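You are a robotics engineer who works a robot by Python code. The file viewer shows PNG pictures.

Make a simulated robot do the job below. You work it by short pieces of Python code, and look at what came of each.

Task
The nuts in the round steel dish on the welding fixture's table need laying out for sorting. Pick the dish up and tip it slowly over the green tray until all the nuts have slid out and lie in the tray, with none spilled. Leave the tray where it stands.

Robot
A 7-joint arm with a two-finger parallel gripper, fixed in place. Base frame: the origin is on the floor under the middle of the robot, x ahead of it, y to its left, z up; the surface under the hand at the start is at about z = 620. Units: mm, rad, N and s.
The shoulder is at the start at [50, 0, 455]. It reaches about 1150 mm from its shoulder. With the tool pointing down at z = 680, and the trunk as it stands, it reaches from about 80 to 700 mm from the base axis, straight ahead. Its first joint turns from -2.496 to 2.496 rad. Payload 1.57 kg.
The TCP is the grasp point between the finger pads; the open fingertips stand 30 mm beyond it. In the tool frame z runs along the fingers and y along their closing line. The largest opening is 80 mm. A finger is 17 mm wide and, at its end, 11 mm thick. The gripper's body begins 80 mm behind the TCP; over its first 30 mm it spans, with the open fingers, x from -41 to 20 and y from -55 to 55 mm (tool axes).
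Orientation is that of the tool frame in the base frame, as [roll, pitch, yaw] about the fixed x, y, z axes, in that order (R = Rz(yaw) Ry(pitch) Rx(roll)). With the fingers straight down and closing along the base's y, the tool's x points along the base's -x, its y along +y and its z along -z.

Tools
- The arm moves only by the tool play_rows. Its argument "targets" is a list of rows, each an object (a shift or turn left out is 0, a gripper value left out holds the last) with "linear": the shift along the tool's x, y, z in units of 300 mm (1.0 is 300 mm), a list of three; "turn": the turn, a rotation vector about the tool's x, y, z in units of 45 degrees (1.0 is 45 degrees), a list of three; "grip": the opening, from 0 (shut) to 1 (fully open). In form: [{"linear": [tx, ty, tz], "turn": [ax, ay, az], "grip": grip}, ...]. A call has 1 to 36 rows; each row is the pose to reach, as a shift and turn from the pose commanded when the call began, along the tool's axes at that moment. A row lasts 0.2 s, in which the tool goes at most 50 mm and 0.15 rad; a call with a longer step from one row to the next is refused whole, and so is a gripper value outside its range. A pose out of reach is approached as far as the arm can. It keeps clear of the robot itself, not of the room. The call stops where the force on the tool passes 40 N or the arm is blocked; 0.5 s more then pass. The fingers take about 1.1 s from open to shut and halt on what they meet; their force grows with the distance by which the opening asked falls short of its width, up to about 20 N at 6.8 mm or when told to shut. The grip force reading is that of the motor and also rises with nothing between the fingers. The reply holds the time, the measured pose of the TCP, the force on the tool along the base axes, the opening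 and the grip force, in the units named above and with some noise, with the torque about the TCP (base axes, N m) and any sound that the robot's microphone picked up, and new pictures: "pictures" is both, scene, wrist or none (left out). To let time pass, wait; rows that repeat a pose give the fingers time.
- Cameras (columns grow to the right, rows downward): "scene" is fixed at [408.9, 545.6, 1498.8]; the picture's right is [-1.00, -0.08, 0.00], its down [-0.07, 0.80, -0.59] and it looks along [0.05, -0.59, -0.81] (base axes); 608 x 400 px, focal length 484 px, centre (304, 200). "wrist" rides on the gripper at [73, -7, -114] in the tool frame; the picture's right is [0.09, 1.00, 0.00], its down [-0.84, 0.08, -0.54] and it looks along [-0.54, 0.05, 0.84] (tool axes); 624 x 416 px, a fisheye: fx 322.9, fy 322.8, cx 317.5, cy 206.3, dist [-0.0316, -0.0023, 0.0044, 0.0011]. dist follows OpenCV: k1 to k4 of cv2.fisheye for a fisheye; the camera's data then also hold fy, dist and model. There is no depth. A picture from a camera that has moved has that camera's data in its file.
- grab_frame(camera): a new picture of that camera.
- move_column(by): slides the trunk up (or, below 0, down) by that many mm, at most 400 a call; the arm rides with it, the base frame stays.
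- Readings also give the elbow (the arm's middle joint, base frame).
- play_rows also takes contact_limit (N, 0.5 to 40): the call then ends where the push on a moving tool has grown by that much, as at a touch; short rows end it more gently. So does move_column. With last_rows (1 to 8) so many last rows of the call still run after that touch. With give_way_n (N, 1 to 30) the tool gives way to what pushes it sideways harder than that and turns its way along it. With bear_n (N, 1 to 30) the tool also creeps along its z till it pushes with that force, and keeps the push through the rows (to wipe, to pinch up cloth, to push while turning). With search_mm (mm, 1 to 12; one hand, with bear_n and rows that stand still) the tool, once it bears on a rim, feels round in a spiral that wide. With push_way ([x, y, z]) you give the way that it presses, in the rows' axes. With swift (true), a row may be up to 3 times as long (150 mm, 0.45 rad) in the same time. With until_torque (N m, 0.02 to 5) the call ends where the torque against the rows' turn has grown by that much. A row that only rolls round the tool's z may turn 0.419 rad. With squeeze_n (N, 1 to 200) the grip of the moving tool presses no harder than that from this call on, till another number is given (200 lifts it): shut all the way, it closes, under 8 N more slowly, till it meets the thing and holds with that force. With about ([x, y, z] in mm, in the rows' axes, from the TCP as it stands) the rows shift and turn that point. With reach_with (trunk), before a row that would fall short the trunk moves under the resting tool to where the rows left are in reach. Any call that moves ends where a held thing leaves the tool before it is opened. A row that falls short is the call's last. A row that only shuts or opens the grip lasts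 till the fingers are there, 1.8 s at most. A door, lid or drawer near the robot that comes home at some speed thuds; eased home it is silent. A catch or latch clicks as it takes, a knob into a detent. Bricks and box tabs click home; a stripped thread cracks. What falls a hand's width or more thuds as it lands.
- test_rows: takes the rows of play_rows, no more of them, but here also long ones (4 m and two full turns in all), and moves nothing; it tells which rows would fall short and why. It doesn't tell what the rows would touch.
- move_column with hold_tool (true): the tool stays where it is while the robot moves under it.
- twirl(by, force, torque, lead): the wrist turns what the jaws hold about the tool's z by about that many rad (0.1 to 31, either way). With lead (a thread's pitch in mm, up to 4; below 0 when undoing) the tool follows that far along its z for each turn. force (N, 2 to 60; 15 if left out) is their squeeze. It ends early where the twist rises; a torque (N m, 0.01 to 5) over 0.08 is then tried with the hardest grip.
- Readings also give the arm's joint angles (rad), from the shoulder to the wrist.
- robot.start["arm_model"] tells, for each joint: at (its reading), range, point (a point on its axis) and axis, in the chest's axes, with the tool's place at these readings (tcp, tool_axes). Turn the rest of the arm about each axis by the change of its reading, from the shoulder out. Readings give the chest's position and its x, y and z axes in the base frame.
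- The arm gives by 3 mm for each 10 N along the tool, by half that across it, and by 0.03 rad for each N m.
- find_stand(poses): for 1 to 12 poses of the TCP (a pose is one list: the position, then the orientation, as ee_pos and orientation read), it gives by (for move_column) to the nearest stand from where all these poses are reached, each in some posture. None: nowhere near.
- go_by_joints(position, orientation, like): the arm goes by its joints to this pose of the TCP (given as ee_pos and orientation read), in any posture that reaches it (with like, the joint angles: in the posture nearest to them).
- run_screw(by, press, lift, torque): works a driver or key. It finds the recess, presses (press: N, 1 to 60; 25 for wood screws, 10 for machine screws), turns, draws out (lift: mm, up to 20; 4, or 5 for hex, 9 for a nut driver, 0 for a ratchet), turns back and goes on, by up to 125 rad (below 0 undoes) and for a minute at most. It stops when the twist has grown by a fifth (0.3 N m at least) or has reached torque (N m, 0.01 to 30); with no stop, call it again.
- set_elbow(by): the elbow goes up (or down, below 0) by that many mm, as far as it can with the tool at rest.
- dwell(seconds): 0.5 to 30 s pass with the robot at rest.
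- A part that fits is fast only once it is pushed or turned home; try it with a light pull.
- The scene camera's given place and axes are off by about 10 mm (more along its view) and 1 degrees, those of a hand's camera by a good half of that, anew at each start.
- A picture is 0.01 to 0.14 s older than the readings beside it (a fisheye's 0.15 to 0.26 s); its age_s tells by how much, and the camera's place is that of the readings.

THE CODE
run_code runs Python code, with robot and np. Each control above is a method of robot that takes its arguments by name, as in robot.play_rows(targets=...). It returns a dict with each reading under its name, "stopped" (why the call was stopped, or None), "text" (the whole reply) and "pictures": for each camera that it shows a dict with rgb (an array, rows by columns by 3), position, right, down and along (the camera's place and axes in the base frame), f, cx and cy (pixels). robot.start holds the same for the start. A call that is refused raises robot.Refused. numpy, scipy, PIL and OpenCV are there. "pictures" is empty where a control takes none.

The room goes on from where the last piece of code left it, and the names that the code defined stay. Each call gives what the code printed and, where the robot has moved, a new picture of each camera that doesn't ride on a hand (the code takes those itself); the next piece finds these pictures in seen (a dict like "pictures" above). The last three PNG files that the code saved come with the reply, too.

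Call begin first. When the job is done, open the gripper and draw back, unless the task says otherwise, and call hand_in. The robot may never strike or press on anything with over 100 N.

Request:
begin()

```text
The code runs in /workdir/runs/start0.
clock: 0.0
ee_pos: [531.4, 58.6, 738.6]
orientation: [3.141, 0.0, 3.139]
ft_force: [0.9, -0.4, 0.7]
torque: [0.0, 0.02, 0.0]
gripper_width: 80.2
gripper_force: 0.0
joint angles: [-0.037, 0.091, -0.07, 0.286, 0.122, 0.569, 0.096]
elbow: [281.6, 50.4, 1025.8]
trunk travel left (down, up): [-175.0, 35.0]
chest position: [5.9, -5.0, 540.2]
chest axes: [[0.9999, 0.002, -0.0151], [-0.0018, 0.9999, 0.0124], [0.0151, -0.0124, 0.9998]]
at 0 s; pictures: scene
```

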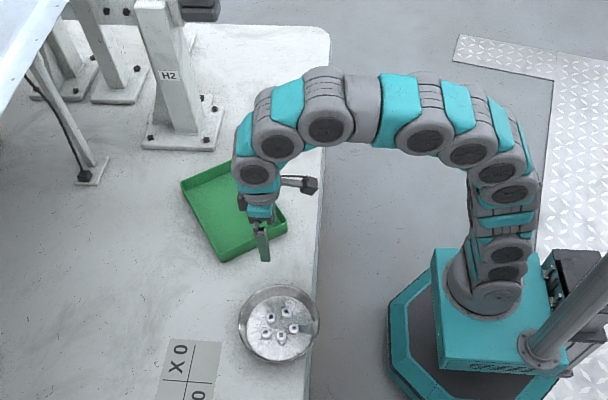

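```python
from PIL import Image
import cv2
print(robot.start.keys())
print(robot.start['arm_model'])
s=robot.grab_frame(camera='scene'); w=robot.grab_frame(camera='wrist')
print(s['text']); print(w['text'])
S=s['pictures']['scene']; W=w['pictures']['wrist']
for P in (S,W):
    print({k:v for k,v in P.items() if k!='rgb'})
Image.fromarray(S['rgb']).resize((1216,800),Image.LANCZOS).save('s.png')
Image.fromarray(W['rgb']).resize((1248,832),Image.LANCZOS).save('w.png')
Image.fromarray(S['rgb'][140:380,160:340]).resize((900,1200),Image.LANCZOS).save('s2.png')
```

```text
dict_keys(['stopped', 'text', 'clock', 'ee_pos', 'orientation', 'ft_force', 'torque', 'gripper_width', 'gripper_force', 'joint angles', 'elbow', 'trunk travel left (down, up)', 'chest position', 'chest axes', 'pictures', 'arm_model'])
{'at': [-0.0363, 0.09006, -0.06894, 0.28658, 0.12182, 0.56915, 0.09564], 'range': [[-2.46091, 2.46091], [-0.41888, 0.64577], [-0.62832, 0.62832], [-0.29671, 0.64577], [-2.86234, 2.86234], [-0.68068, 0.68068], [-3.00197, 3.00197]], 'point': [[43.2, 5.6, -85.8], [59.1, 9.2, 141.9], [95.2, 17.2, 280.9], [266.2, 60.3, 489.7], [336.8, 67.1, 501.5], [505.2, 80.5, 424.0], [507.0, 79.1, 364.0]], 'axis': [[0.0151, -0.0124, -0.9998], [-0.1083, 2.9978, -0.0389], [1.934, 0.0633, -0.5058], [-0.2817, 3.9472, -0.5834], [0.982, 0.0943, 0.1635], [-0.2735, 2.9865, -0.0788], [0.0298, -0.0236, -0.9993]], 'slides': [False, False, False, False, False, False, False], 'tcp': [511.6, 75.4, 209.1], 'tool_axes': [[-0.9995, 0.0037, -0.0299], [0.0044, 0.9997, -0.0235], [0.0298, -0.0236, -0.9993]]}
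taken
taken
{'position': array([ 408.9,  545.6, 1498.8]), 'right': array([-0.9965, -0.0837,  0.    ]), 'down': array([-0.0674,  0.803 , -0.5921]), 'along': array([ 0.0495, -0.59  , -0.8059]), 'f': 484.4, 'cx': 304.0, 'cy': 200.0, 'age_s': 0.104}
{'position': array([458.7,  51.8, 851.2]), 'right': array([-0.0887,  0.996 ,  0.0018]), 'down': array([0.8369, 0.0736, 0.5425]), 'along': array([ 0.5402,  0.0497, -0.84  ]), 'f': 322.9, 'cx': 317.5, 'cy': 206.3, 'fy': 322.8, 'dist': array([-0.0316, -0.0023,  0.0044,  0.0011]), 'model': 'fisheye', 'age_s': 0.21}
at 0 s; pictures: s.png, w.png, s2.png
```

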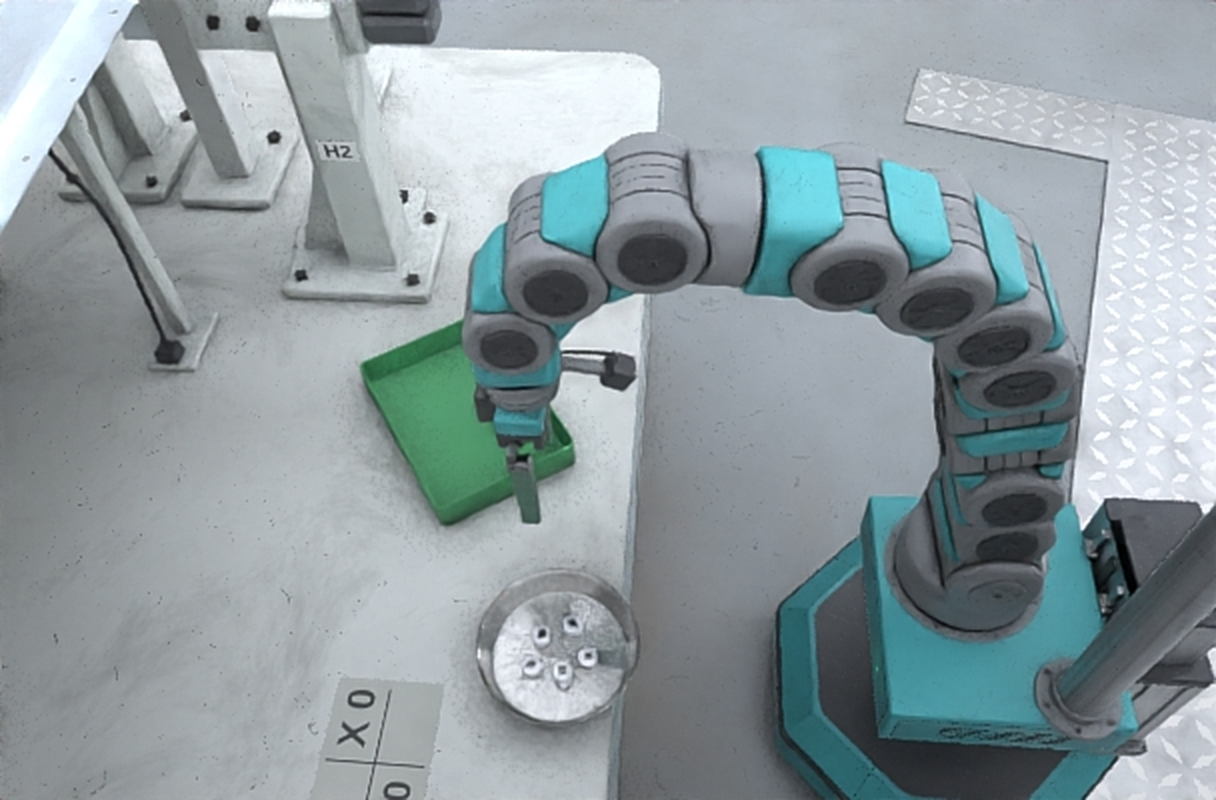

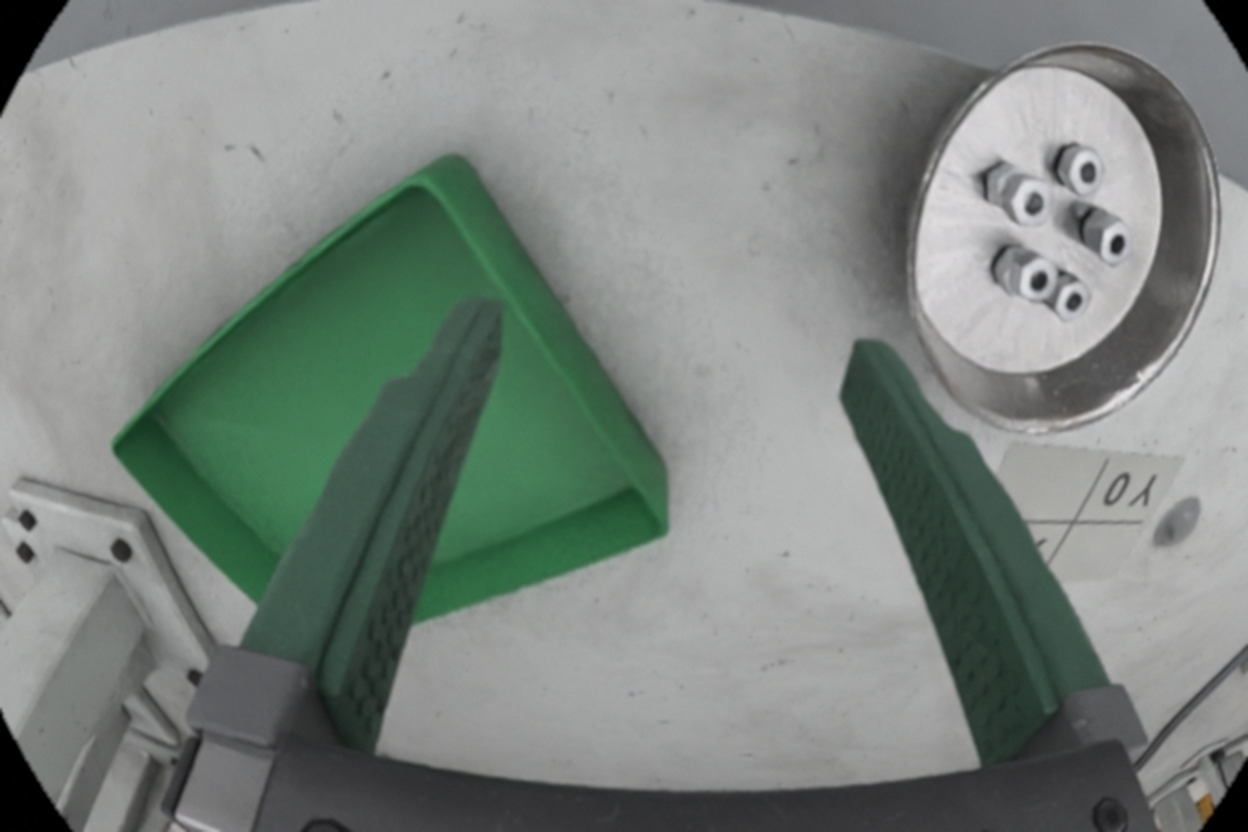

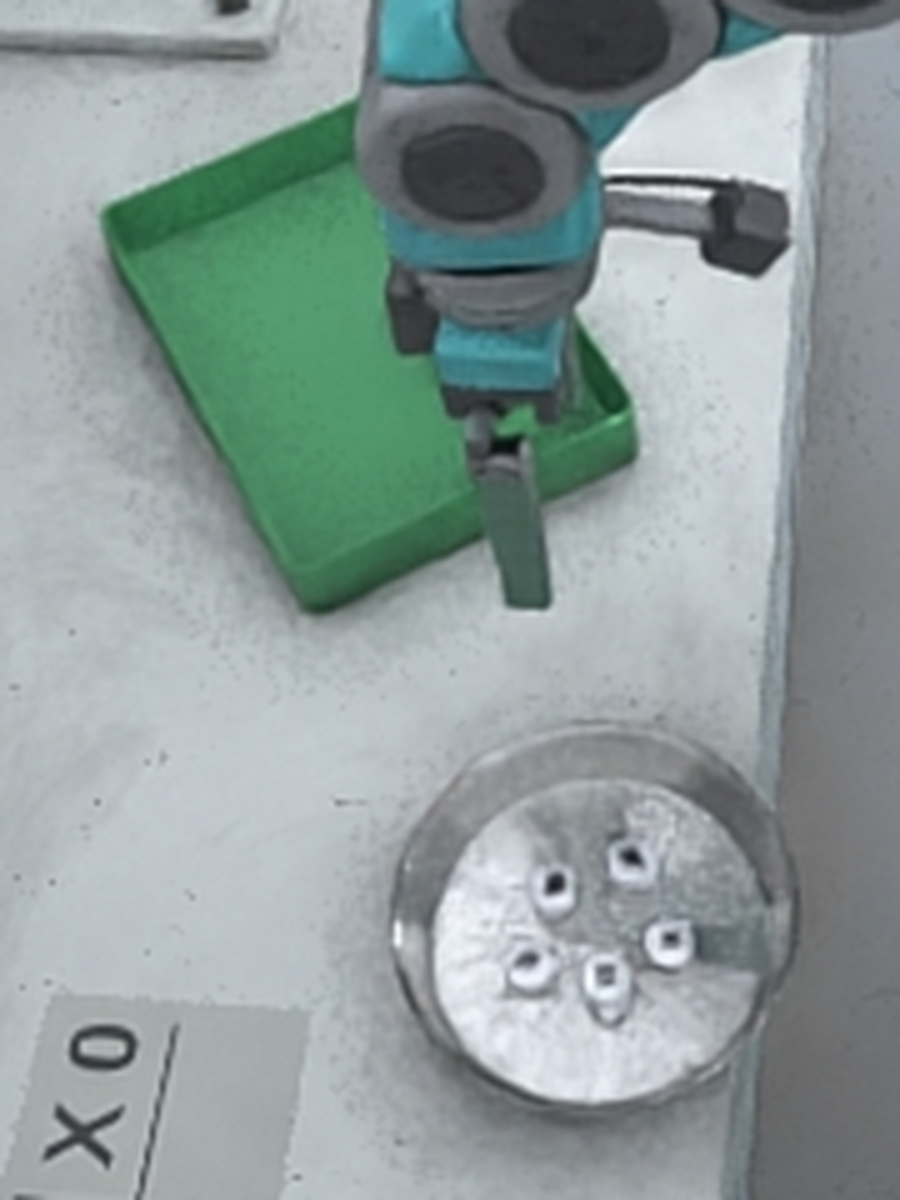

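```python
from scipy.spatial.transform import Rotation as Rot
from scipy.optimize import least_squares
np.set_printoptions(precision=3,suppress=True,linewidth=150)
def ray(P,u,v):
    if P.get('model')=='fisheye':
        K=np.array([[P['f'],0,P['cx']],[0,P['fy'],P['cy']],[0,0,1.]])
        x=(u-P['cx'])/P['f']; y=(v-P['cy'])/P['fy']
        td=np.hypot(x,y); t=td; k=P['dist']
        for i in range(20):
            t=td/(1+k[0]*t**2+k[1]*t**4+k[2]*t**6+k[3]*t**8)
        s=np.sin(t)/max(td,1e-9)
        d=np.array([x*s,y*s,np.cos(t)])
    else:
        d=np.array([(u-P['cx'])/P['f'],(v-P['cy'])/P['f'],1.])
    d=d[0]*P['right']+d[1]*P['down']+d[2]*P['along']
    return d/np.linalg.norm(d)
def bp(P,u,v,z):
    d=ray(P,u,v); return P['position']+d*(z-P['position'][2])/d[2]
def proj(P,X):
    X=np.atleast_2d(X)-P['position']
    x=X@P['right'];y=X@P['down'];z=X@P['along']
    if P.get('model')=='fisheye':
        r=np.hypot(x,y);t=np.arctan2(r,z);k=P['dist']
        td=t*(1+k[0]*t**2+k[1]*t**4+k[2]*t**6+k[3]*t**8)
        return np.c_[P['cx']+P['f']*td*x/r,P['cy']+P['fy']*td*y/r]
    return np.c_[P['cx']+P['f']*x/z,P['cy']+P['f']*y/z]
def tri(obs):
    A=np.zeros((3,3));b=np.zeros(3)
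    for P,u,v in obs:
        d=ray(P,u,v);M=np.eye(3)-np.outer(d,d);A+=M;b+=M@P['position']
    X=np.linalg.solve(A,b)
    return X,[np.round(proj(P,X)[0]-[u,v],1) for P,u,v in obs]
S0,W0=S,W
for n,(u,v) in dict(a=(361,363),b=(446,510),c=(573,445)).items():
    print(n,bp(S,u/2,v/2,650))
for n,(u,v) in dict(a=(113,447),b=(667,533),c=(430,178)).items():
    print(n,bp(W,u/2,v/2,650))
print(tri([(S,446/2,510/2),(W,667/2,533/2)]))
print(tri([(S,573/2,445/2),(W,430/2,178/2)]))
for (u,v) in [(477,648),(639,645),(558,568),(558,724)]:
    print(bp(S,u/2,v/2,650))
for (u,v) in [(908,260),(1219,215),(1090,42),(1035,433)]:
    print(bp(W,u/2,v/2,650))
```

```text
a [ 740.641 -103.855  650.   ]
b [611.57  74.28 650.  ]
c [492.792 -14.233 650.   ]
a [ 633.156 -205.296  650.   ]
b [648.068  82.812 650.   ]
c [504.013 -10.259 650.   ]
(array([610.937,  82.95 , 679.475]), [array([-2.5, -3.6]), array([ 8.1, -9.1])])
(array([494.584,  -1.323, 673.048]), [array([-1.8, -1. ]), array([ 3. , -7.1])])
[556.939 214.824 650.   ]
[409.405 199.549 650.   ]
[492.27 128.54 650.  ]
[475.177 277.471 650.   ]
[516.67  152.866 650.   ]
[461.033 313.29  650.   ]
[417.619 210.93  650.   ]
[583.27  242.211 650.   ]
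at 0 s; pictures: none, as the robot has not moved
```

```python
last=robot.start
def Rof(r): return Rot.from_euler('xyz',r['orientation']).as_matrix()
def pof(r): return np.array(r['ee_pos'],float)
Rdown=np.array([[-1,0,0],[0,1,0],[0,0,-1.]])
def Rz(a): return Rot.from_euler('z',a,degrees=True).as_matrix()
def Rx(a): return Rot.from_euler('x',a,degrees=True).as_matrix()
def Ry(a): return Rot.from_euler('y',a,degrees=True).as_matrix()
def row(p0,R0,p,R,grip=None):
    d={'linear':[float(x) for x in R0.T@(p-p0)/300],'turn':[float(x) for x in Rot.from_matrix(R0.T@R).as_rotvec()/(np.pi/4)]}
    if grip is not None: d['grip']=float(grip)
    return d
def lin_rows(p,R,step=25,astep=0.1,grip=None,ease=True,hold=0):
    p0,R0=pof(last),Rof(last); p=np.array(p,float)
    rv=Rot.from_matrix(R0.T@R).as_rotvec()
    k=1.5 if ease else 1
    n=int(max(1,np.ceil(k*np.linalg.norm(p-p0)/step),np.ceil(k*np.linalg.norm(rv)/astep)))
    n=min(n,36-hold)
    rows=[]
    for i in range(1,n+1):
        t=i/n
        if ease: t=t*t*(3-2*t)
        rows.append(row(p0,R0,p0+(p-p0)*t,R0@Rot.from_rotvec(rv*t).as_matrix(),grip))
    return rows+[rows[-1]]*hold
def show(r):
    print('stop',r['stopped'],'| p',r['ee_pos'],'o',r['orientation'],'F',r['ft_force'],'T',r['torque'],'w',r['gripper_width'],r['gripper_force'],'q',r['joint angles'])
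def move(p,R,step=25,astep=0.1,grip=None,ease=True,hold=0,**kw):
    global last
    last=robot.play_rows(targets=lin_rows(p,R,step,astep,grip,ease,hold),**kw)
    show(last)
    if 'sound' in last['text'] or 'heard' in last['text'] or last['stopped']: print(last['text'])
    return last
def snap(cam='wrist',name=None,sc=2):
    P=robot.grab_frame(camera=cam)['pictures'][cam]
    if name:
        im=Image.fromarray(P['rgb']); im.resize((im.width*sc,im.height*sc),Image.LANCZOS).save(name)
    return P
def settle(t=0.5):
    global last
    last=robot.dwell(seconds=t); return last
move([540,60,820],Rdown); settle(); W1=snap('wrist','w1.png')
move([470,215,800],Rdown); settle(); W2=snap('wrist','w2.png'); S1=snap('scene')
move([500,120,790],Rdown@Ry(20)); settle(); W3=snap('wrist','w3.png')
```

```text
stop None | p [540.6, 58.8, 815.8] o [3.141, -0.002, 3.139] F [0.1, 0.6, -1.1] T [0.0, 0.0, 0.01] w 80.2 0.1 q [-0.127, 0.122, -0.01, 0.18, 0.01, 0.682, 0.143]
stop None | p [469.0, 217.6, 801.9] o [3.141, -0.002, 3.139] F [0.0, 0.0, -0.2] T [0.02, -0.02, 0.02] w 80.2 0.1 q [-0.298, 0.094, -0.108, 0.22, 0.213, 0.653, 0.445]
stop None | p [478.3, 192.2, 798.6] o [3.139, -0.089, -3.141] F [0.5, -0.3, 0.7] T [0.0, 0.03, -0.02] w 80.2 0.1 q [-0.405, 0.113, -0.014, 0.204, 0.054, 0.684, 0.435]
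at 8 s; pictures: scene, w1.png, w2.png, w3.png
```

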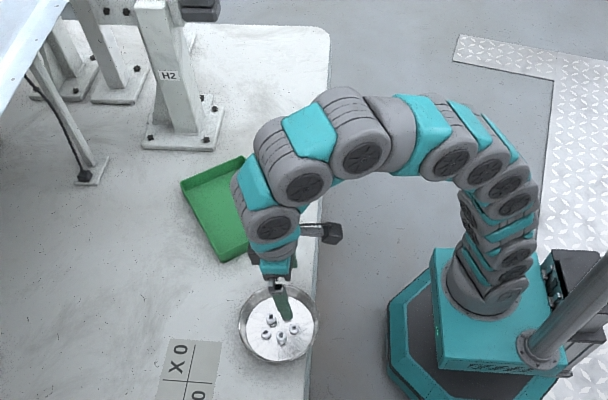

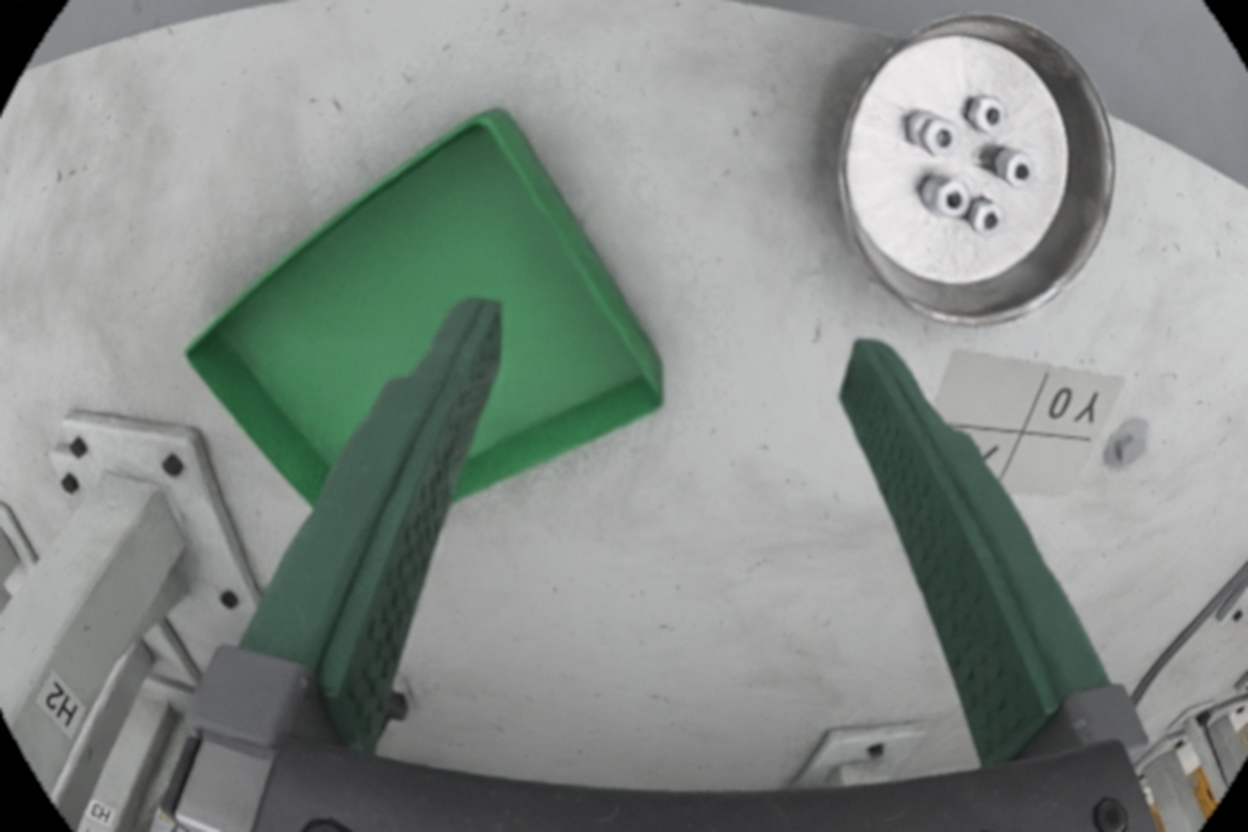

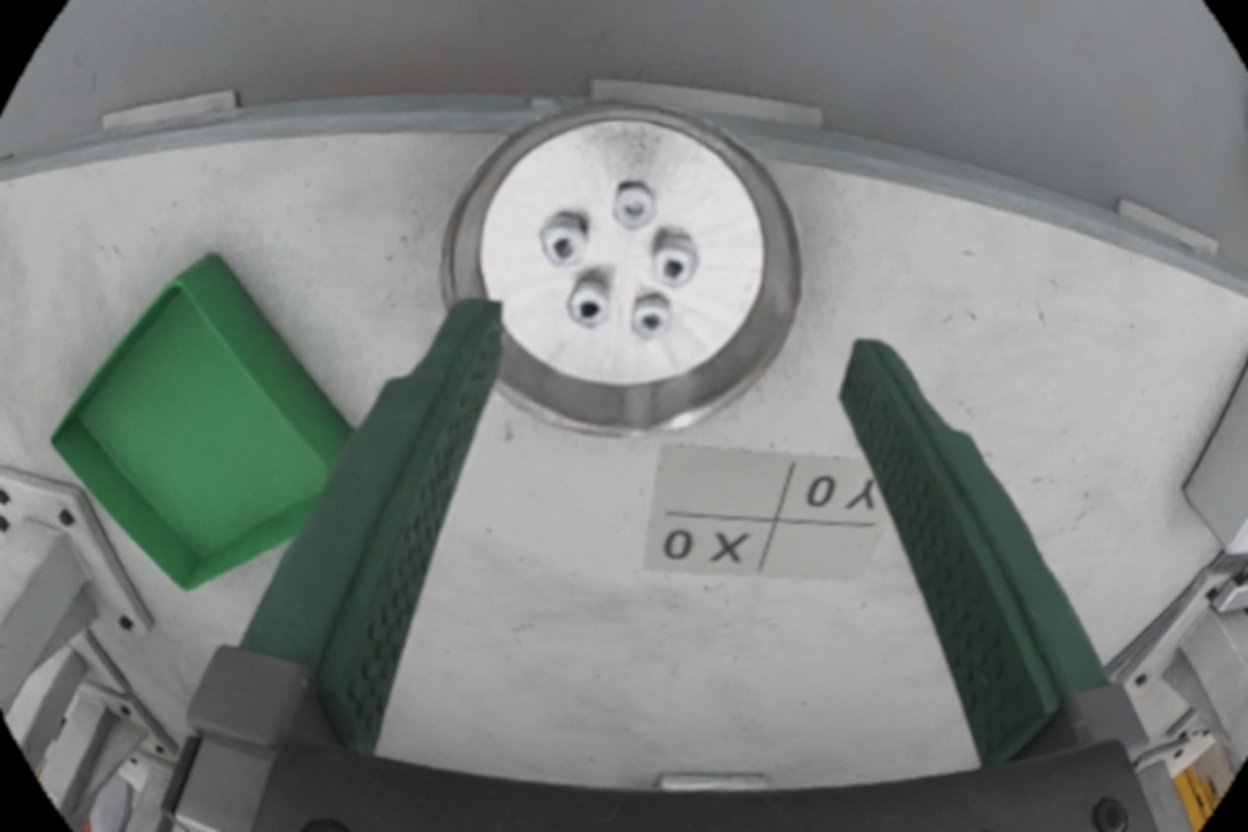

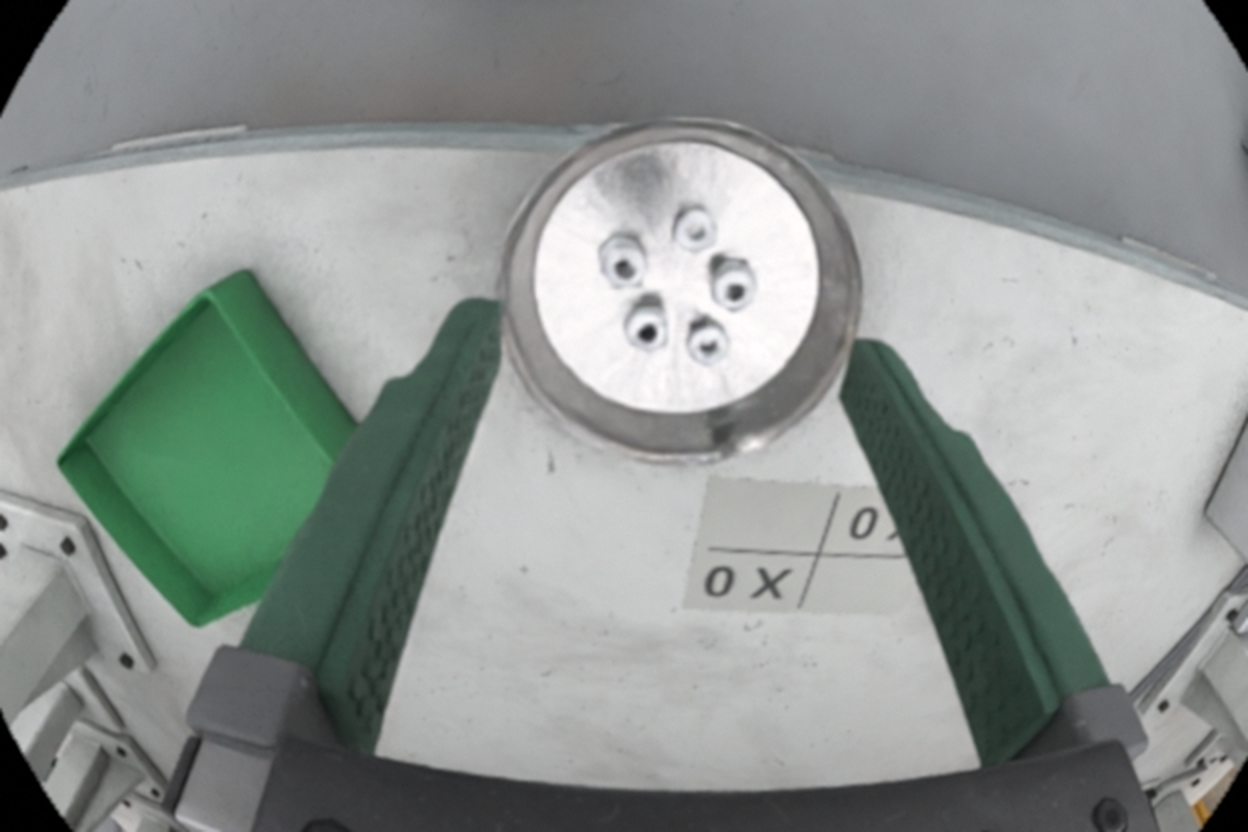

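```python
print(last['text'])
def crop(P,box,name,sc=6,pts=None):
    im=np.array(Image.fromarray(P['rgb']).crop(box).resize(((box[2]-box[0])*sc,(box[3]-box[1])*sc),Image.BICUBIC))
    if pts is not None:
        for u,v in pts:
            cv2.circle(im,(int((u+.5-box[0])*sc),int((v+.5-box[1])*sc)),1,(255,0,0),-1)
    if name: Image.fromarray(im).save(name)
    return im
h=lambda u,v:(u/2-.25,v/2-.25)
def T2(*a): return tri([(P,*h(u,v)) for P,u,v in a])
print('cross',T2((W0,1075,521),(W1,1021,433),(W2,776,520),(W3,820,553)))
print('cross S',bp(S0,*h(381,763),620))
print('tray A',T2((W0,113,447),(W1,187,354),(W2,52,439),(W3,59,463)))
print('tray B',T2((W0,667,533),(W1,661,404)))
print('tray C',T2((W0,425,178),(W1,487,117),(W2,178,282),(W3,206,294)))
print('tray D',T2((W2,188,588),(W3,199,626)), bp(S0,*h(361,363),655))
print('n1',T2((W0,1034,204),(W1,943,137),(W2,563,247),(W3,623,267)))
print('n2',T2((W0,1087,172),(W1,992,115),(W2,634,207),(W3,696,230)))
print('n3',T2((W0,1117,243),(W1,1022,170),(W2,675,267),(W3,735,291)))
print('n4',T2((W0,1075,300),(W1,991,219),(W2,651,319),(W3,708,345)))
print('n5',T2((W0,1039,281),(W1,954,200),(W2,590,308),(W3,648,332)))
crop(W0,(440,10,620,225),'a.png',5);crop(W2,(210,40,410,230),'b.png',5);crop(W1,(410,0,570,170),'c.png',6);
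```

```text
clock: 8.2
ee_pos: [478.3, 192.1, 798.6]
orientation: [3.139, -0.089, -3.141]
ft_force: [-0.7, -0.4, -0.6]
mean force: [0.08, 0.16, -0.21]
torque: [0.0, 0.03, -0.02]
gripper_width: 80.2
gripper_force: 0.0
joint angles: [-0.405, 0.113, -0.014, 0.204, 0.054, 0.684, 0.435]
elbow: [271.7, 104.7, 1040.4]
trunk travel left (down, up): [-175.0, 35.0]
chest position: [8.2, -4.8, 540.4]
chest axes: [[0.9999, 0.0, -0.0141], [0.0001, 0.9999, 0.0109], [0.0141, -0.0109, 0.9998]]
cross (array([648.421, 320.126, 632.875]), [array([-0.4, -1.3]), array([ 0. , -1.8]), array([0.5, 1.8]), array([-0.2,  1.3])])
cross S [629.817 314.763 620.   ]
tray A (array([ 620.524, -189.041,  661.868]), [array([ 0.2, -1.6]), array([-0.7, -1.4]), array([-0. ,  2.1]), array([0.5, 0.1])])
tray B (array([626.293,  79.13 , 672.864]), [array([0.1, 0. ]), array([-0.1, -0. ])])
tray C (array([498.041,  -5.207, 670.558]), [array([ 0.7, -2. ]), array([-1.3, -0.9]), array([-0.9,  1.6]), array([1.7, 0.4])])
tray D (array([ 764.024, -113.624,  649.359]), [array([0.3, 0.6]), array([-0.3, -0.7])]) [ 739.408 -100.682  655.   ]
n1 (array([481.562, 189.31 , 663.241]), [array([-0.1, -3. ]), array([-0.6, -1.1]), array([-0.2,  2.3]), array([1.1, 1.4])])
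n2 (array([464.706, 217.543, 654.468]), [array([ 0.2, -2.6]), array([-0.8, -1.3]), array([0.4, 2.5]), array([0.5, 1.1])])
n3 (array([486.714, 236.179, 662.434]), [array([ 0.4, -2.1]), array([-0.9, -0.8]), array([-0. ,  2.2]), array([0.8, 0.6])])
n4 (array([515.079, 229.325, 655.512]), [array([ 0.2, -2.3]), array([-0.9, -1.5]), array([0.1, 2.6]), array([0.7, 1.1])])
n5 (array([509.079, 202.176, 662.24 ]), [array([ 0.1, -2.5]), array([-0.8, -1.6]), array([-0. ,  2.7]), array([0.9, 1.2])])
at 8 s; pictures: a.png, b.png, c.png
```

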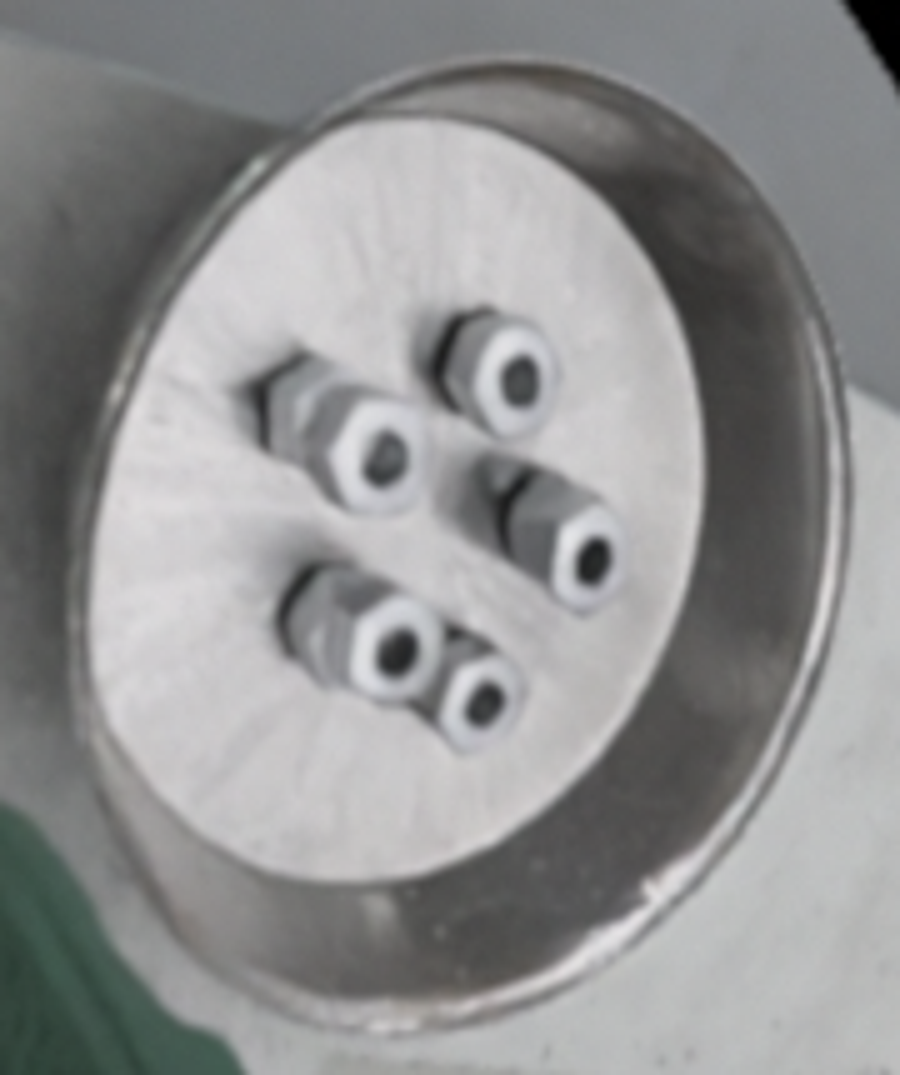

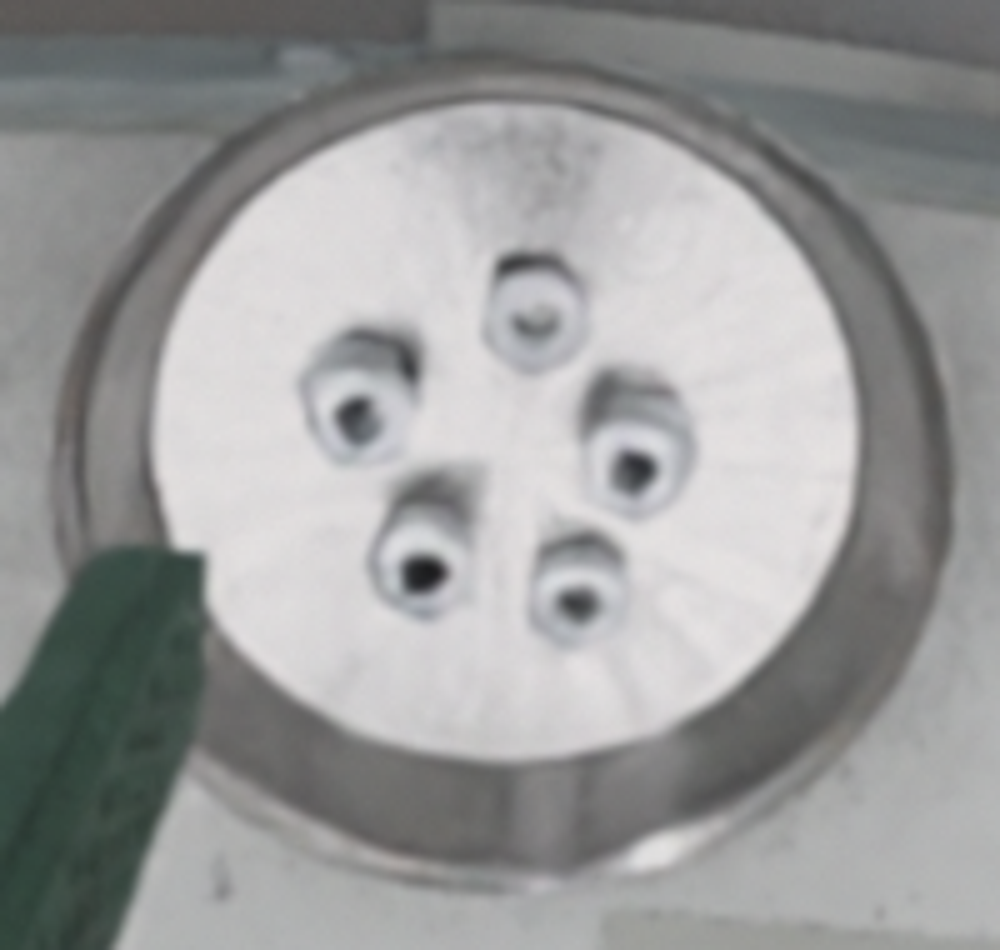

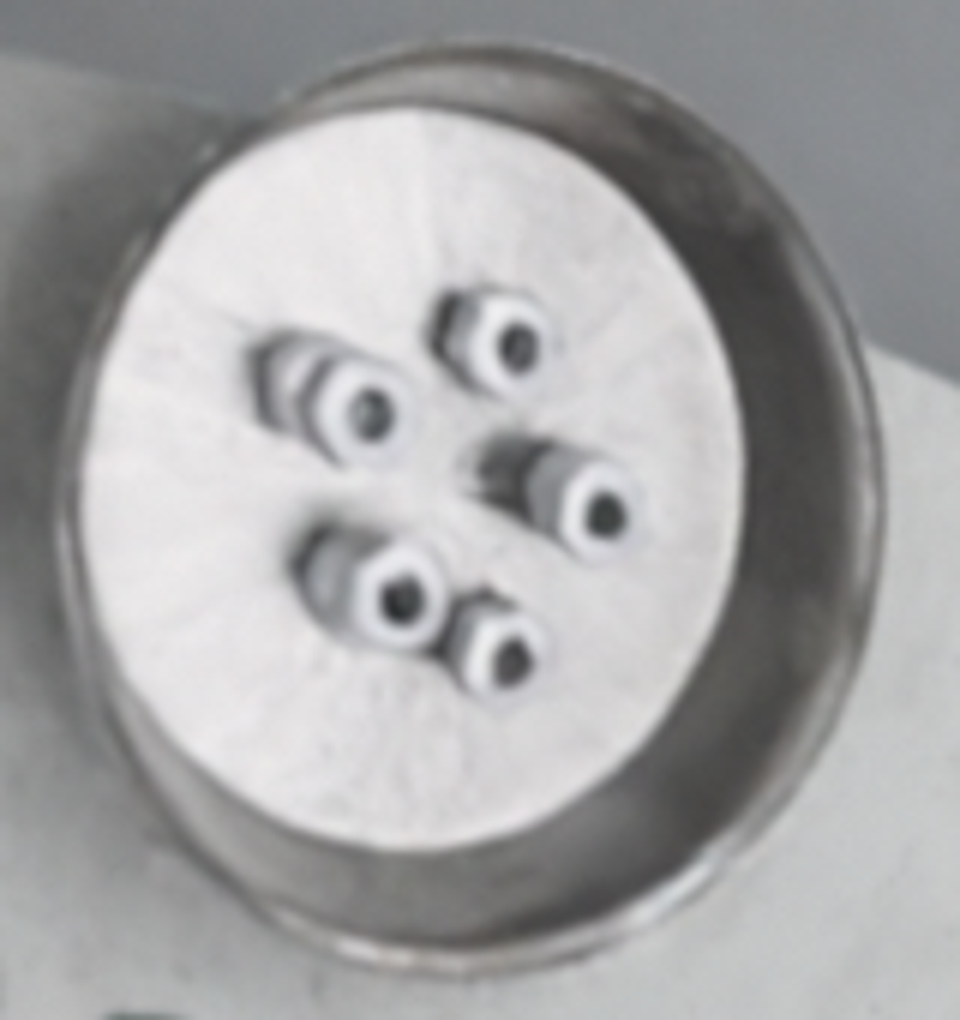

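```python
def campose(P,r): P['p']=pof(r);P['R']=Rof(r);return P
move([510,200,760],Rz(60)@Rdown); settle(); W4=snap('wrist','w1.png'); 
move([520,200,760],Rz(-50)@Rdown,astep=0.14); settle(); W5=snap('wrist','w2.png')
move([540,150,740],Rz(33)@Rdown,astep=0.14); settle(); W6=snap('wrist','w3.png')
```

```text
stop None | p [507.7, 198.2, 759.6] o [3.141, -0.002, -2.095] F [0.1, -0.2, 0.1] T [-0.02, 0.01, -0.01] w 80.2 0.0 q [-0.501, 0.113, 0.033, 0.243, -0.08, 0.607, -0.588]
stop None | p [519.5, 201.3, 759.5] o [-3.138, -0.006, 2.275] F [-0.2, 0.2, 0.8] T [0.01, -0.03, -0.01] w 80.2 0.0 q [-0.269, 0.122, -0.093, 0.227, 0.168, 0.616, 1.25]
stop None | p [541.4, 148.6, 740.2] o [-3.134, 0.006, -2.568] F [-0.9, 1.1, 0.4] T [0.01, 0.01, 0.03] w 80.2 0.1 q [-0.367, 0.119, 0.023, 0.255, -0.065, 0.583, -0.236]
at 21 s; pictures: scene, w1.png, w2.png, w3.png
```

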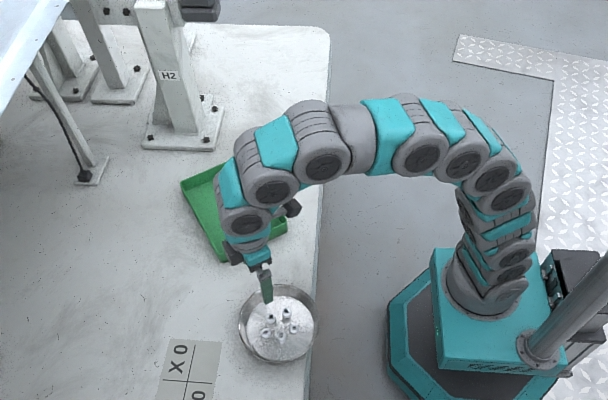

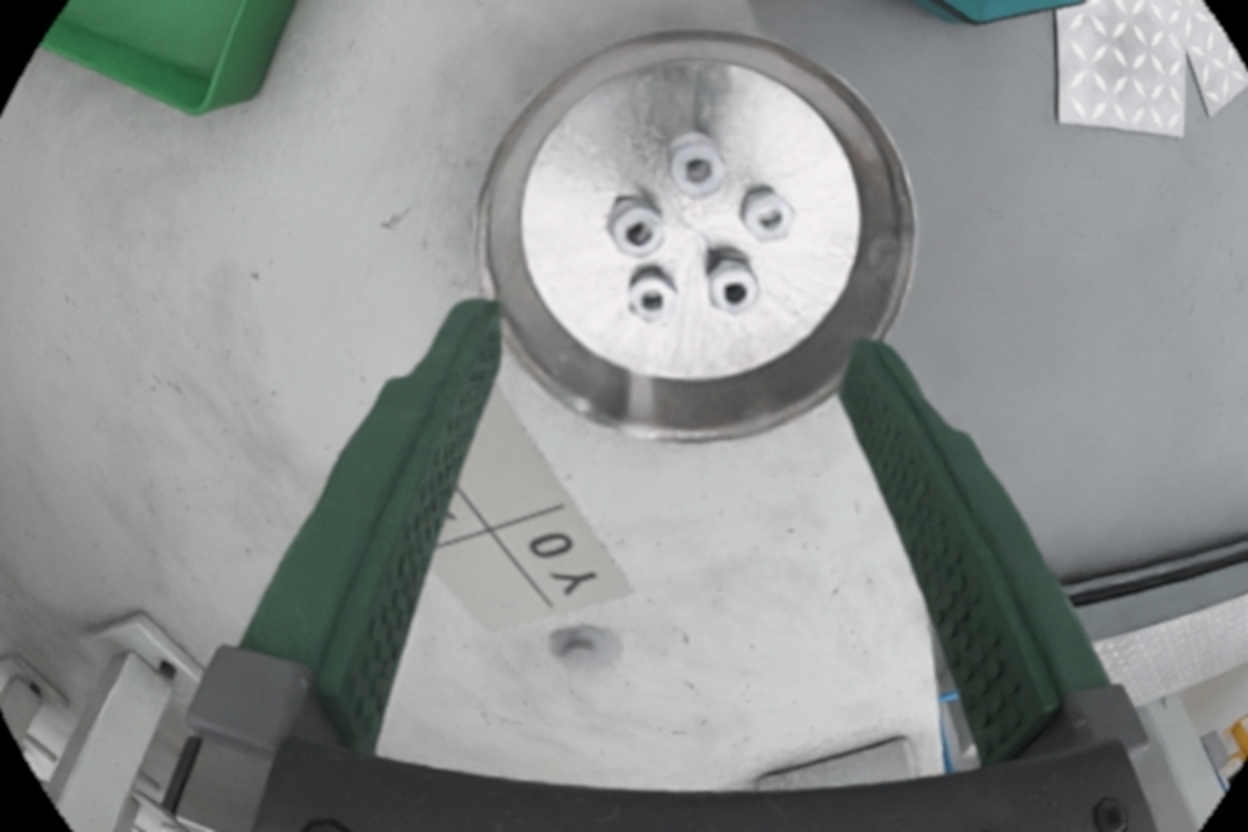

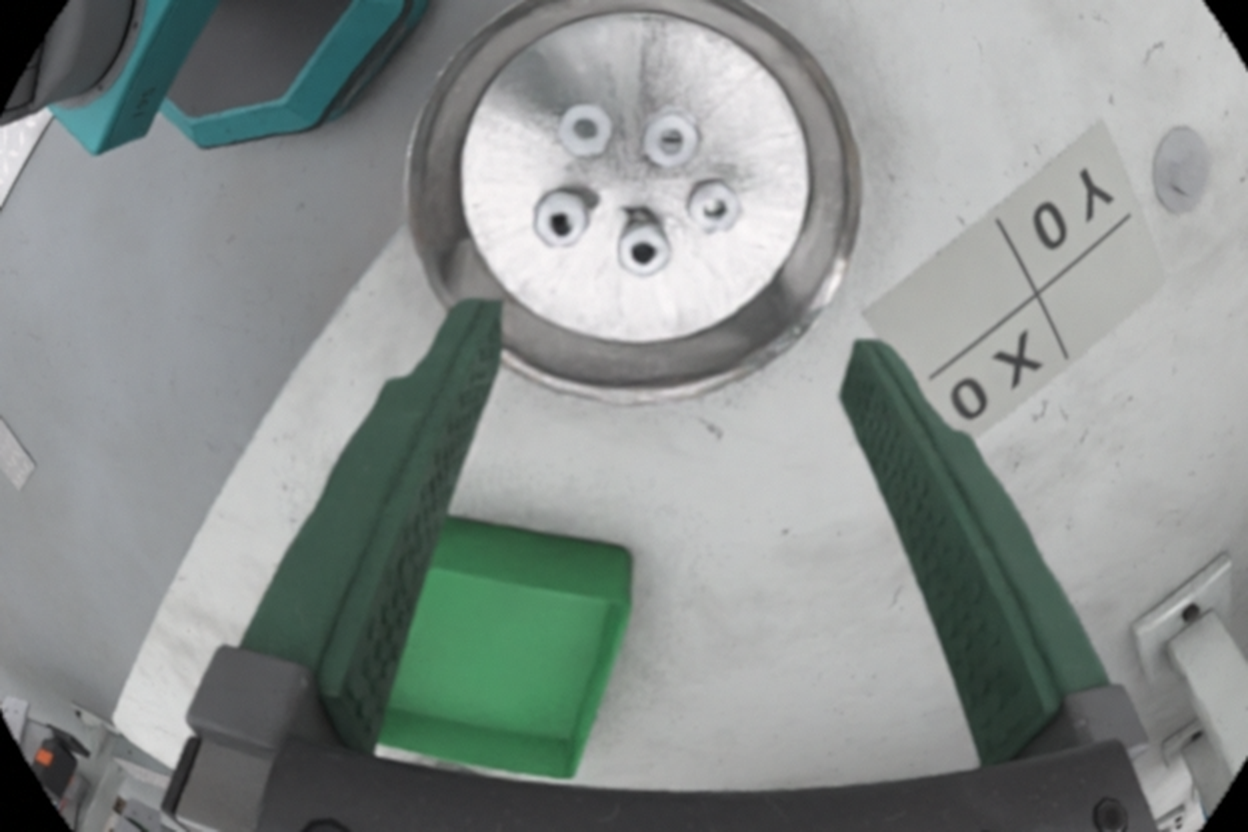

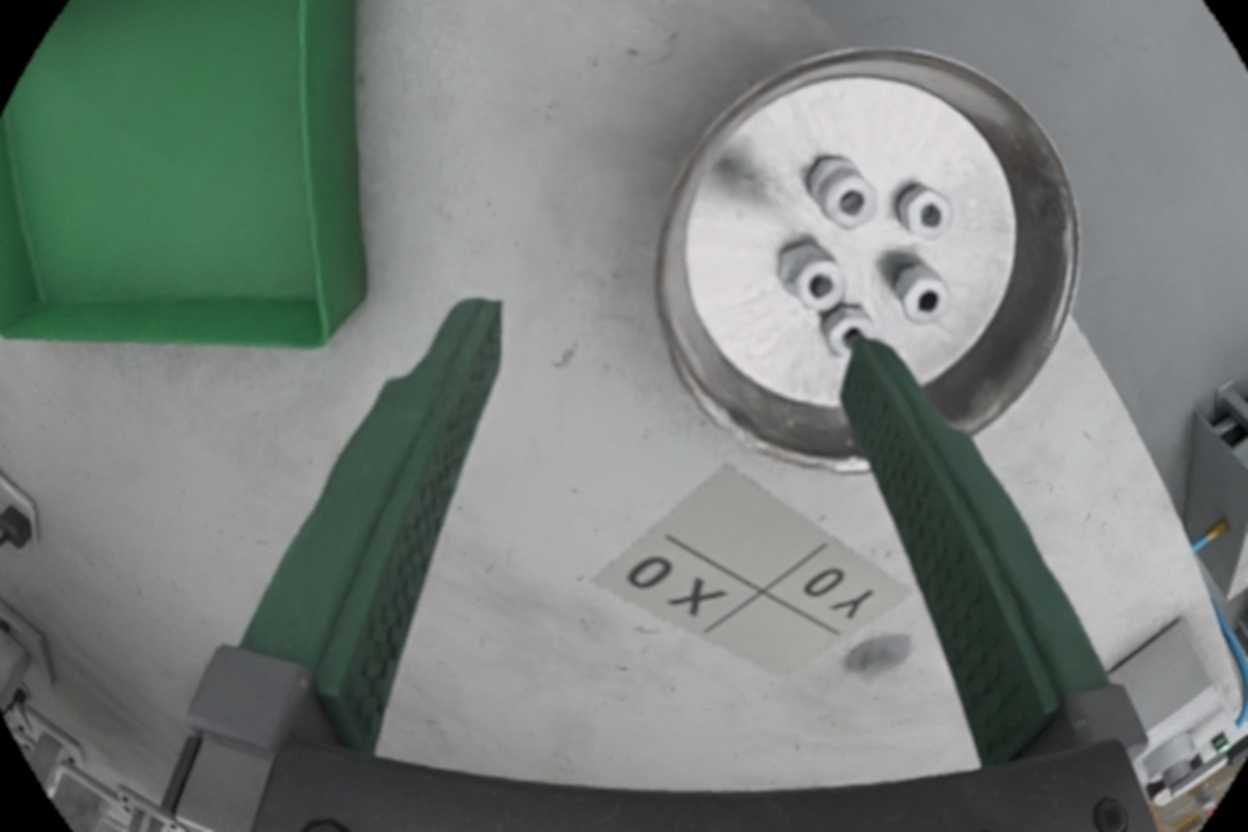

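```python
Ws=[W0,W1,W2,W3,W4,W5,W6]
feat={
'cross':{0:(1075,521),1:(1021,433),2:(776,520),3:(820,553),4:(490,529),5:(1036,293),6:(762,591)},
'n1':{0:(1034,204),1:(943,137),2:(563,247),3:(623,267),4:(698,168),5:(561,222),6:(852,202)},
'n2':{0:(1087,172),1:(992,115),2:(634,207),3:(696,230),4:(769,215),5:(585,128),6:(931,214)},
'n3':{0:(1117,243),1:(1022,170),2:(675,267),3:(735,291),4:(735,291),5:(672,139),6:(928,300)},
'n4':{0:(1075,300),1:(991,219),2:(651,319),3:(708,345),4:(652,299),5:(714,206)},
'n5':{0:(1039,281),1:(954,200),2:(590,308),3:(648,332),4:(638,232),5:(644,252),6:(820,286)},
'A':{0:(113,447),1:(187,354),2:(52,439),3:(59,463)},
'B':{0:(665,531),1:(659,402),4:(200,110),5:(625,602),6:(324,344)},
'C':{0:(425,178),1:(487,117),2:(178,282),3:(206,294)},
'D':{2:(188,588),3:(199,626),5:(573,776),6:(2,336)},
'dot':{0:(786,553),5:(786,532),4:(255,275),6:(574,490)},
'bolt1':{0:(122,549),1:(173,465),2:(67,516),3:(68,545)},
'bolt2':{0:(194,677),1:(230,599),2:(126,623),3:(127,661)},
'l1':{2:(793,462),3:(837,493),4:(563,506),5:(998,219),6:(826,544),1:(1047,373),0:(1107,459)},
'l2':{2:(666,513),3:(708,549),5:(930,378),6:(666,536)},
}
def corr(P,c):
    Q=dict(P); M=np.c_[P['right'],P['down'],P['along']]
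    M2=M@Rot.from_rotvec(c[:3]).as_matrix()
    Q['right'],Q['down'],Q['along']=M2.T; Q['position']=P['position']+M@c[3:6]
    return Q
# nominal camera in tool frame
r0=robot.start; 
Mt=Rof(r0).T@np.c_[W0['right'],W0['down'],W0['along']]; pt=Rof(r0).T@(W0['position']-pof(r0))
print(Mt,pt)
Wt=dict(W0); Wt['right'],Wt['down'],Wt['along']=Mt.T; Wt['position']=pt
names=list(feat)
X0=np.array([tri([(Ws[i],*h(*uv)) for i,uv in feat[n].items()])[0] for n in names])
def res(x):
    c=x[:6];X=x[6:].reshape(-1,3);Q=[corr(P,c) for P in Ws];r=[]
    for n,Xn in zip(names,X):
        for i,uv in feat[n].items(): r+=list(proj(Q[i],Xn)[0]-h(*uv))
    r+=list(c[:3]/0.012)+list(c[3:]/5)
    return np.array(r)
sol=least_squares(res,np.r_[np.zeros(6),X0.ravel()],loss='soft_l1')
cw=sol.x[:6];print(cw, np.degrees(cw[:3]), 'rms',np.sqrt(np.mean(sol.fun**2)), 'before',np.sqrt(np.mean(res(np.r_[np.zeros(6),X0.ravel()])**2)))
XF=dict(zip(names,sol.x[6:].reshape(-1,3)))
for n in names: print(n,XF[n], np.array([proj(corr(Ws[i],cw),XF[n])[0]-h(*uv) for i,uv in feat[n].items()]).round(1).tolist())
tips=np.array([[8.5,-40,30],[-8.5,-40,30],[8.5,40,30],[-8.5,40,30]])
print(proj(Wt,tips)*2,proj(corr(Wt,cw),tips)*2)
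```

```text
[[ 0.091 -0.837 -0.54 ]
 [ 0.996  0.076  0.051]
 [-0.001 -0.542  0.84 ]] [  72.682   -6.922 -112.604]
[-0.006 -0.004 -0.019 -8.217  2.692  6.091] [-0.372 -0.235 -1.108] rms 4.954742283995969 before 6.434012974765013
cross [653.803 311.238 628.123] [[-1.0, 0.1], [0.3, -1.0], [-0.2, -0.0], [-1.2, 0.4], [0.2, -0.5], [1.1, -0.3], [0.5, 0.7]]
n1 [488.714 179.002 658.69 ] [[-0.5, -1.1], [0.3, -0.1], [-0.5, -0.1], [0.4, 0.2], [0.1, -0.1], [-0.1, 0.1], [-0.1, 2.3]]
n2 [471.534 206.628 649.566] [[-0.2, -0.9], [-0.1, -0.3], [-0.3, 0.3], [-0.5, 0.0], [0.7, 0.3], [0.0, -0.2], [-0.5, 2.6]]
n3 [493.285 225.759 657.404] [[-0.0, -0.2], [-0.1, 0.3], [-0.7, -0.1], [-0.2, -0.4], [0.2, -0.1], [-0.0, -0.5], [-0.2, 2.5]]
n4 [522.129 219.683 650.452] [[-0.2, -0.1], [-0.0, -0.1], [0.0, 0.6], [0.2, 0.3], [0.9, -0.5], [0.3, 0.2]]
n5 [516.    191.971 658.128] [[-0.4, -0.5], [0.0, -0.5], [-0.7, 0.4], [-0.1, 0.1], [0.0, -0.1], [0.1, -0.4], [0.1, 1.9]]
A [ 632.915 -196.693  663.857] [[0.1, 0.2], [-0.3, -0.3], [0.2, 0.8], [0.1, -0.6]]
B [634.225  70.175 667.941] [[-0.7, -0.4], [0.7, -0.2], [-0.3, -0.9], [1.0, 1.7], [0.8, 0.2]]
C [507.342 -14.111 670.941] [[0.1, 0.5], [-0.1, -0.2], [-1.1, -0.0], [0.9, -0.5]]
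D [ 760.476 -107.284  664.053] [[-0.6, 0.3], [-1.3, -0.5], [0.4, 0.3], [2.2, 0.2]]
dot [680.017 138.91  631.083] [[1.5, 0.8], [0.3, -0.2], [0.3, 0.2], [-62.0, -14.3]]
bolt1 [ 733.862 -257.05   647.466] [[-0.2, 0.2], [-0.2, -0.5], [-0.0, 0.4], [0.6, -0.1]]
bolt2 [ 877.006 -258.25   647.792] [[1.1, 0.3], [-1.2, -0.1], [0.1, 0.1], [-0.1, -0.5]]
l1 [609.388 310.762 628.251] [[-0.0, 0.1], [0.2, 0.3], [0.5, -1.2], [0.2, -0.0], [-0.3, 0.8], [-0.2, -0.4], [0.1, 0.0]]
l2 [654.475 243.752 627.935] [[-0.5, -0.1], [-0.1, -0.4], [0.3, -0.2], [-0.0, 0.4]]
[[475.637 305.606]
 [477.275 366.109]
 [797.698 332.322]
 [784.21  390.266]] [[508.493 282.634]
 [507.42  346.461]
 [839.915 319.13 ]
 [823.542 378.696]]
at 21 s; pictures: none, as the robot has not moved
```

```python
feat['dot'].pop(6)
crop(W6,(210,135,270,200),'a.png',12);crop(W6,(405,155,465,220),'b.png',12)
tipobs=np.array([h(501,301),h(500,358),h(855,340),h(840,398)])
def res2(x):
    r=res(x); 
    return np.r_[r,0.5*(proj(corr(Wt,x[:6]),tips)-tipobs).ravel()]
sol=least_squares(res2,sol.x,loss='soft_l1')
cw=sol.x[:6];print(cw, np.degrees(cw[:3]), 'rms',np.sqrt(np.mean(sol.fun**2)),sol.fun[-8:]*2)
XF=dict(zip(names,sol.x[6:].reshape(-1,3)))
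for n in names: print(n,XF[n])
Qs=[corr(P,cw) for P in Ws]
def circ(c,r,n=360,R=np.eye(3)):
    t=np.linspace(0,2*np.pi,n,endpoint=False); return np.array(c)+(np.c_[r*np.cos(t),r*np.sin(t),0*t])@R.T
rimpts={0:[(908,260),(1220,215),(1090,42),(1035,433),(1175,345),(1180,95)],1:[(838,165),(1114,170),(982,14),(970,325)],2:[(441,260),(801,275),(625,102),(630,436)],3:[(862,290),(680,118),(680,463),(502,280)],4:[(476,240),(917,230),(697,30),(690,441)],5:[(405,185),(861,180),(635,404)],6:[(656,280),(1080,250),(885,47),(840,472)]}
flpts={0:[(1162,205),(1047,67),(1020,373),(917,260)],1:[(847,165),(1068,160),(957,36),(957,283)],2:[(481,255),(764,255),(625,121),(622,385)],3:[(535,275),(819,275),(680,141),(675,412)],4:[(522,220),(860,220),(692,60),(690,379)],5:[(462,175),(808,180),(632,13),(635,341)],6:[(686,240),(1016,235),(858,78)]}
def fitc(pts,x0):
    def f(x):
        r=[]
        for i,L in pts.items():
            for uv in L:
                X=bp(Qs[i],*h(*uv),x[2]); r.append(np.hypot(*(X[:2]-x[:2]))-x[3])
        return r
    s=least_squares(f,x0,loss='soft_l1'); print(s.x,np.std(s.fun)); return s.x
rim=fitc(rimpts,[495,205,660,75]); fl=fitc(flpts,[495,205,630,60])
crop(Qs[6],(310,10,560,250),'c.png',4,np.r_[proj(Qs[6],circ(rim[:3],rim[3],90)),proj(Qs[6],circ(fl[:3],fl[3],90))]);
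```

```text
[-0.008 -0.004 -0.02  -8.26  -2.493 13.706] [-0.444 -0.227 -1.152] rms 0.7037526852646243 [ 0.226 -1.234  0.468  3.514 -2.182 -1.627 -3.711  0.199]
cross [653.808 311.405 618.999]
n1 [488.693 178.959 649.363]
n2 [471.45  206.595 640.213]
n3 [493.202 225.783 648.022]
n4 [522.054 219.698 641.213]
n5 [515.978 191.968 648.8  ]
A [ 632.94  -196.502  655.066]
B [634.328  70.224 658.868]
C [507.369 -14.215 661.673]
D [ 760.476 -107.077  655.361]
dot [681.311 138.263 620.473]
bolt1 [ 733.816 -256.652  638.869]
bolt2 [ 876.968 -257.874  639.366]
l1 [609.337 310.877 619.074]
l2 [654.482 243.854 618.815]
[498.675 203.782 659.638  74.507] 1.0226046799495871
[498.874 203.685 632.795  63.157] 0.7987667027713564
at 21 s; pictures: a.png, b.png, c.png
```

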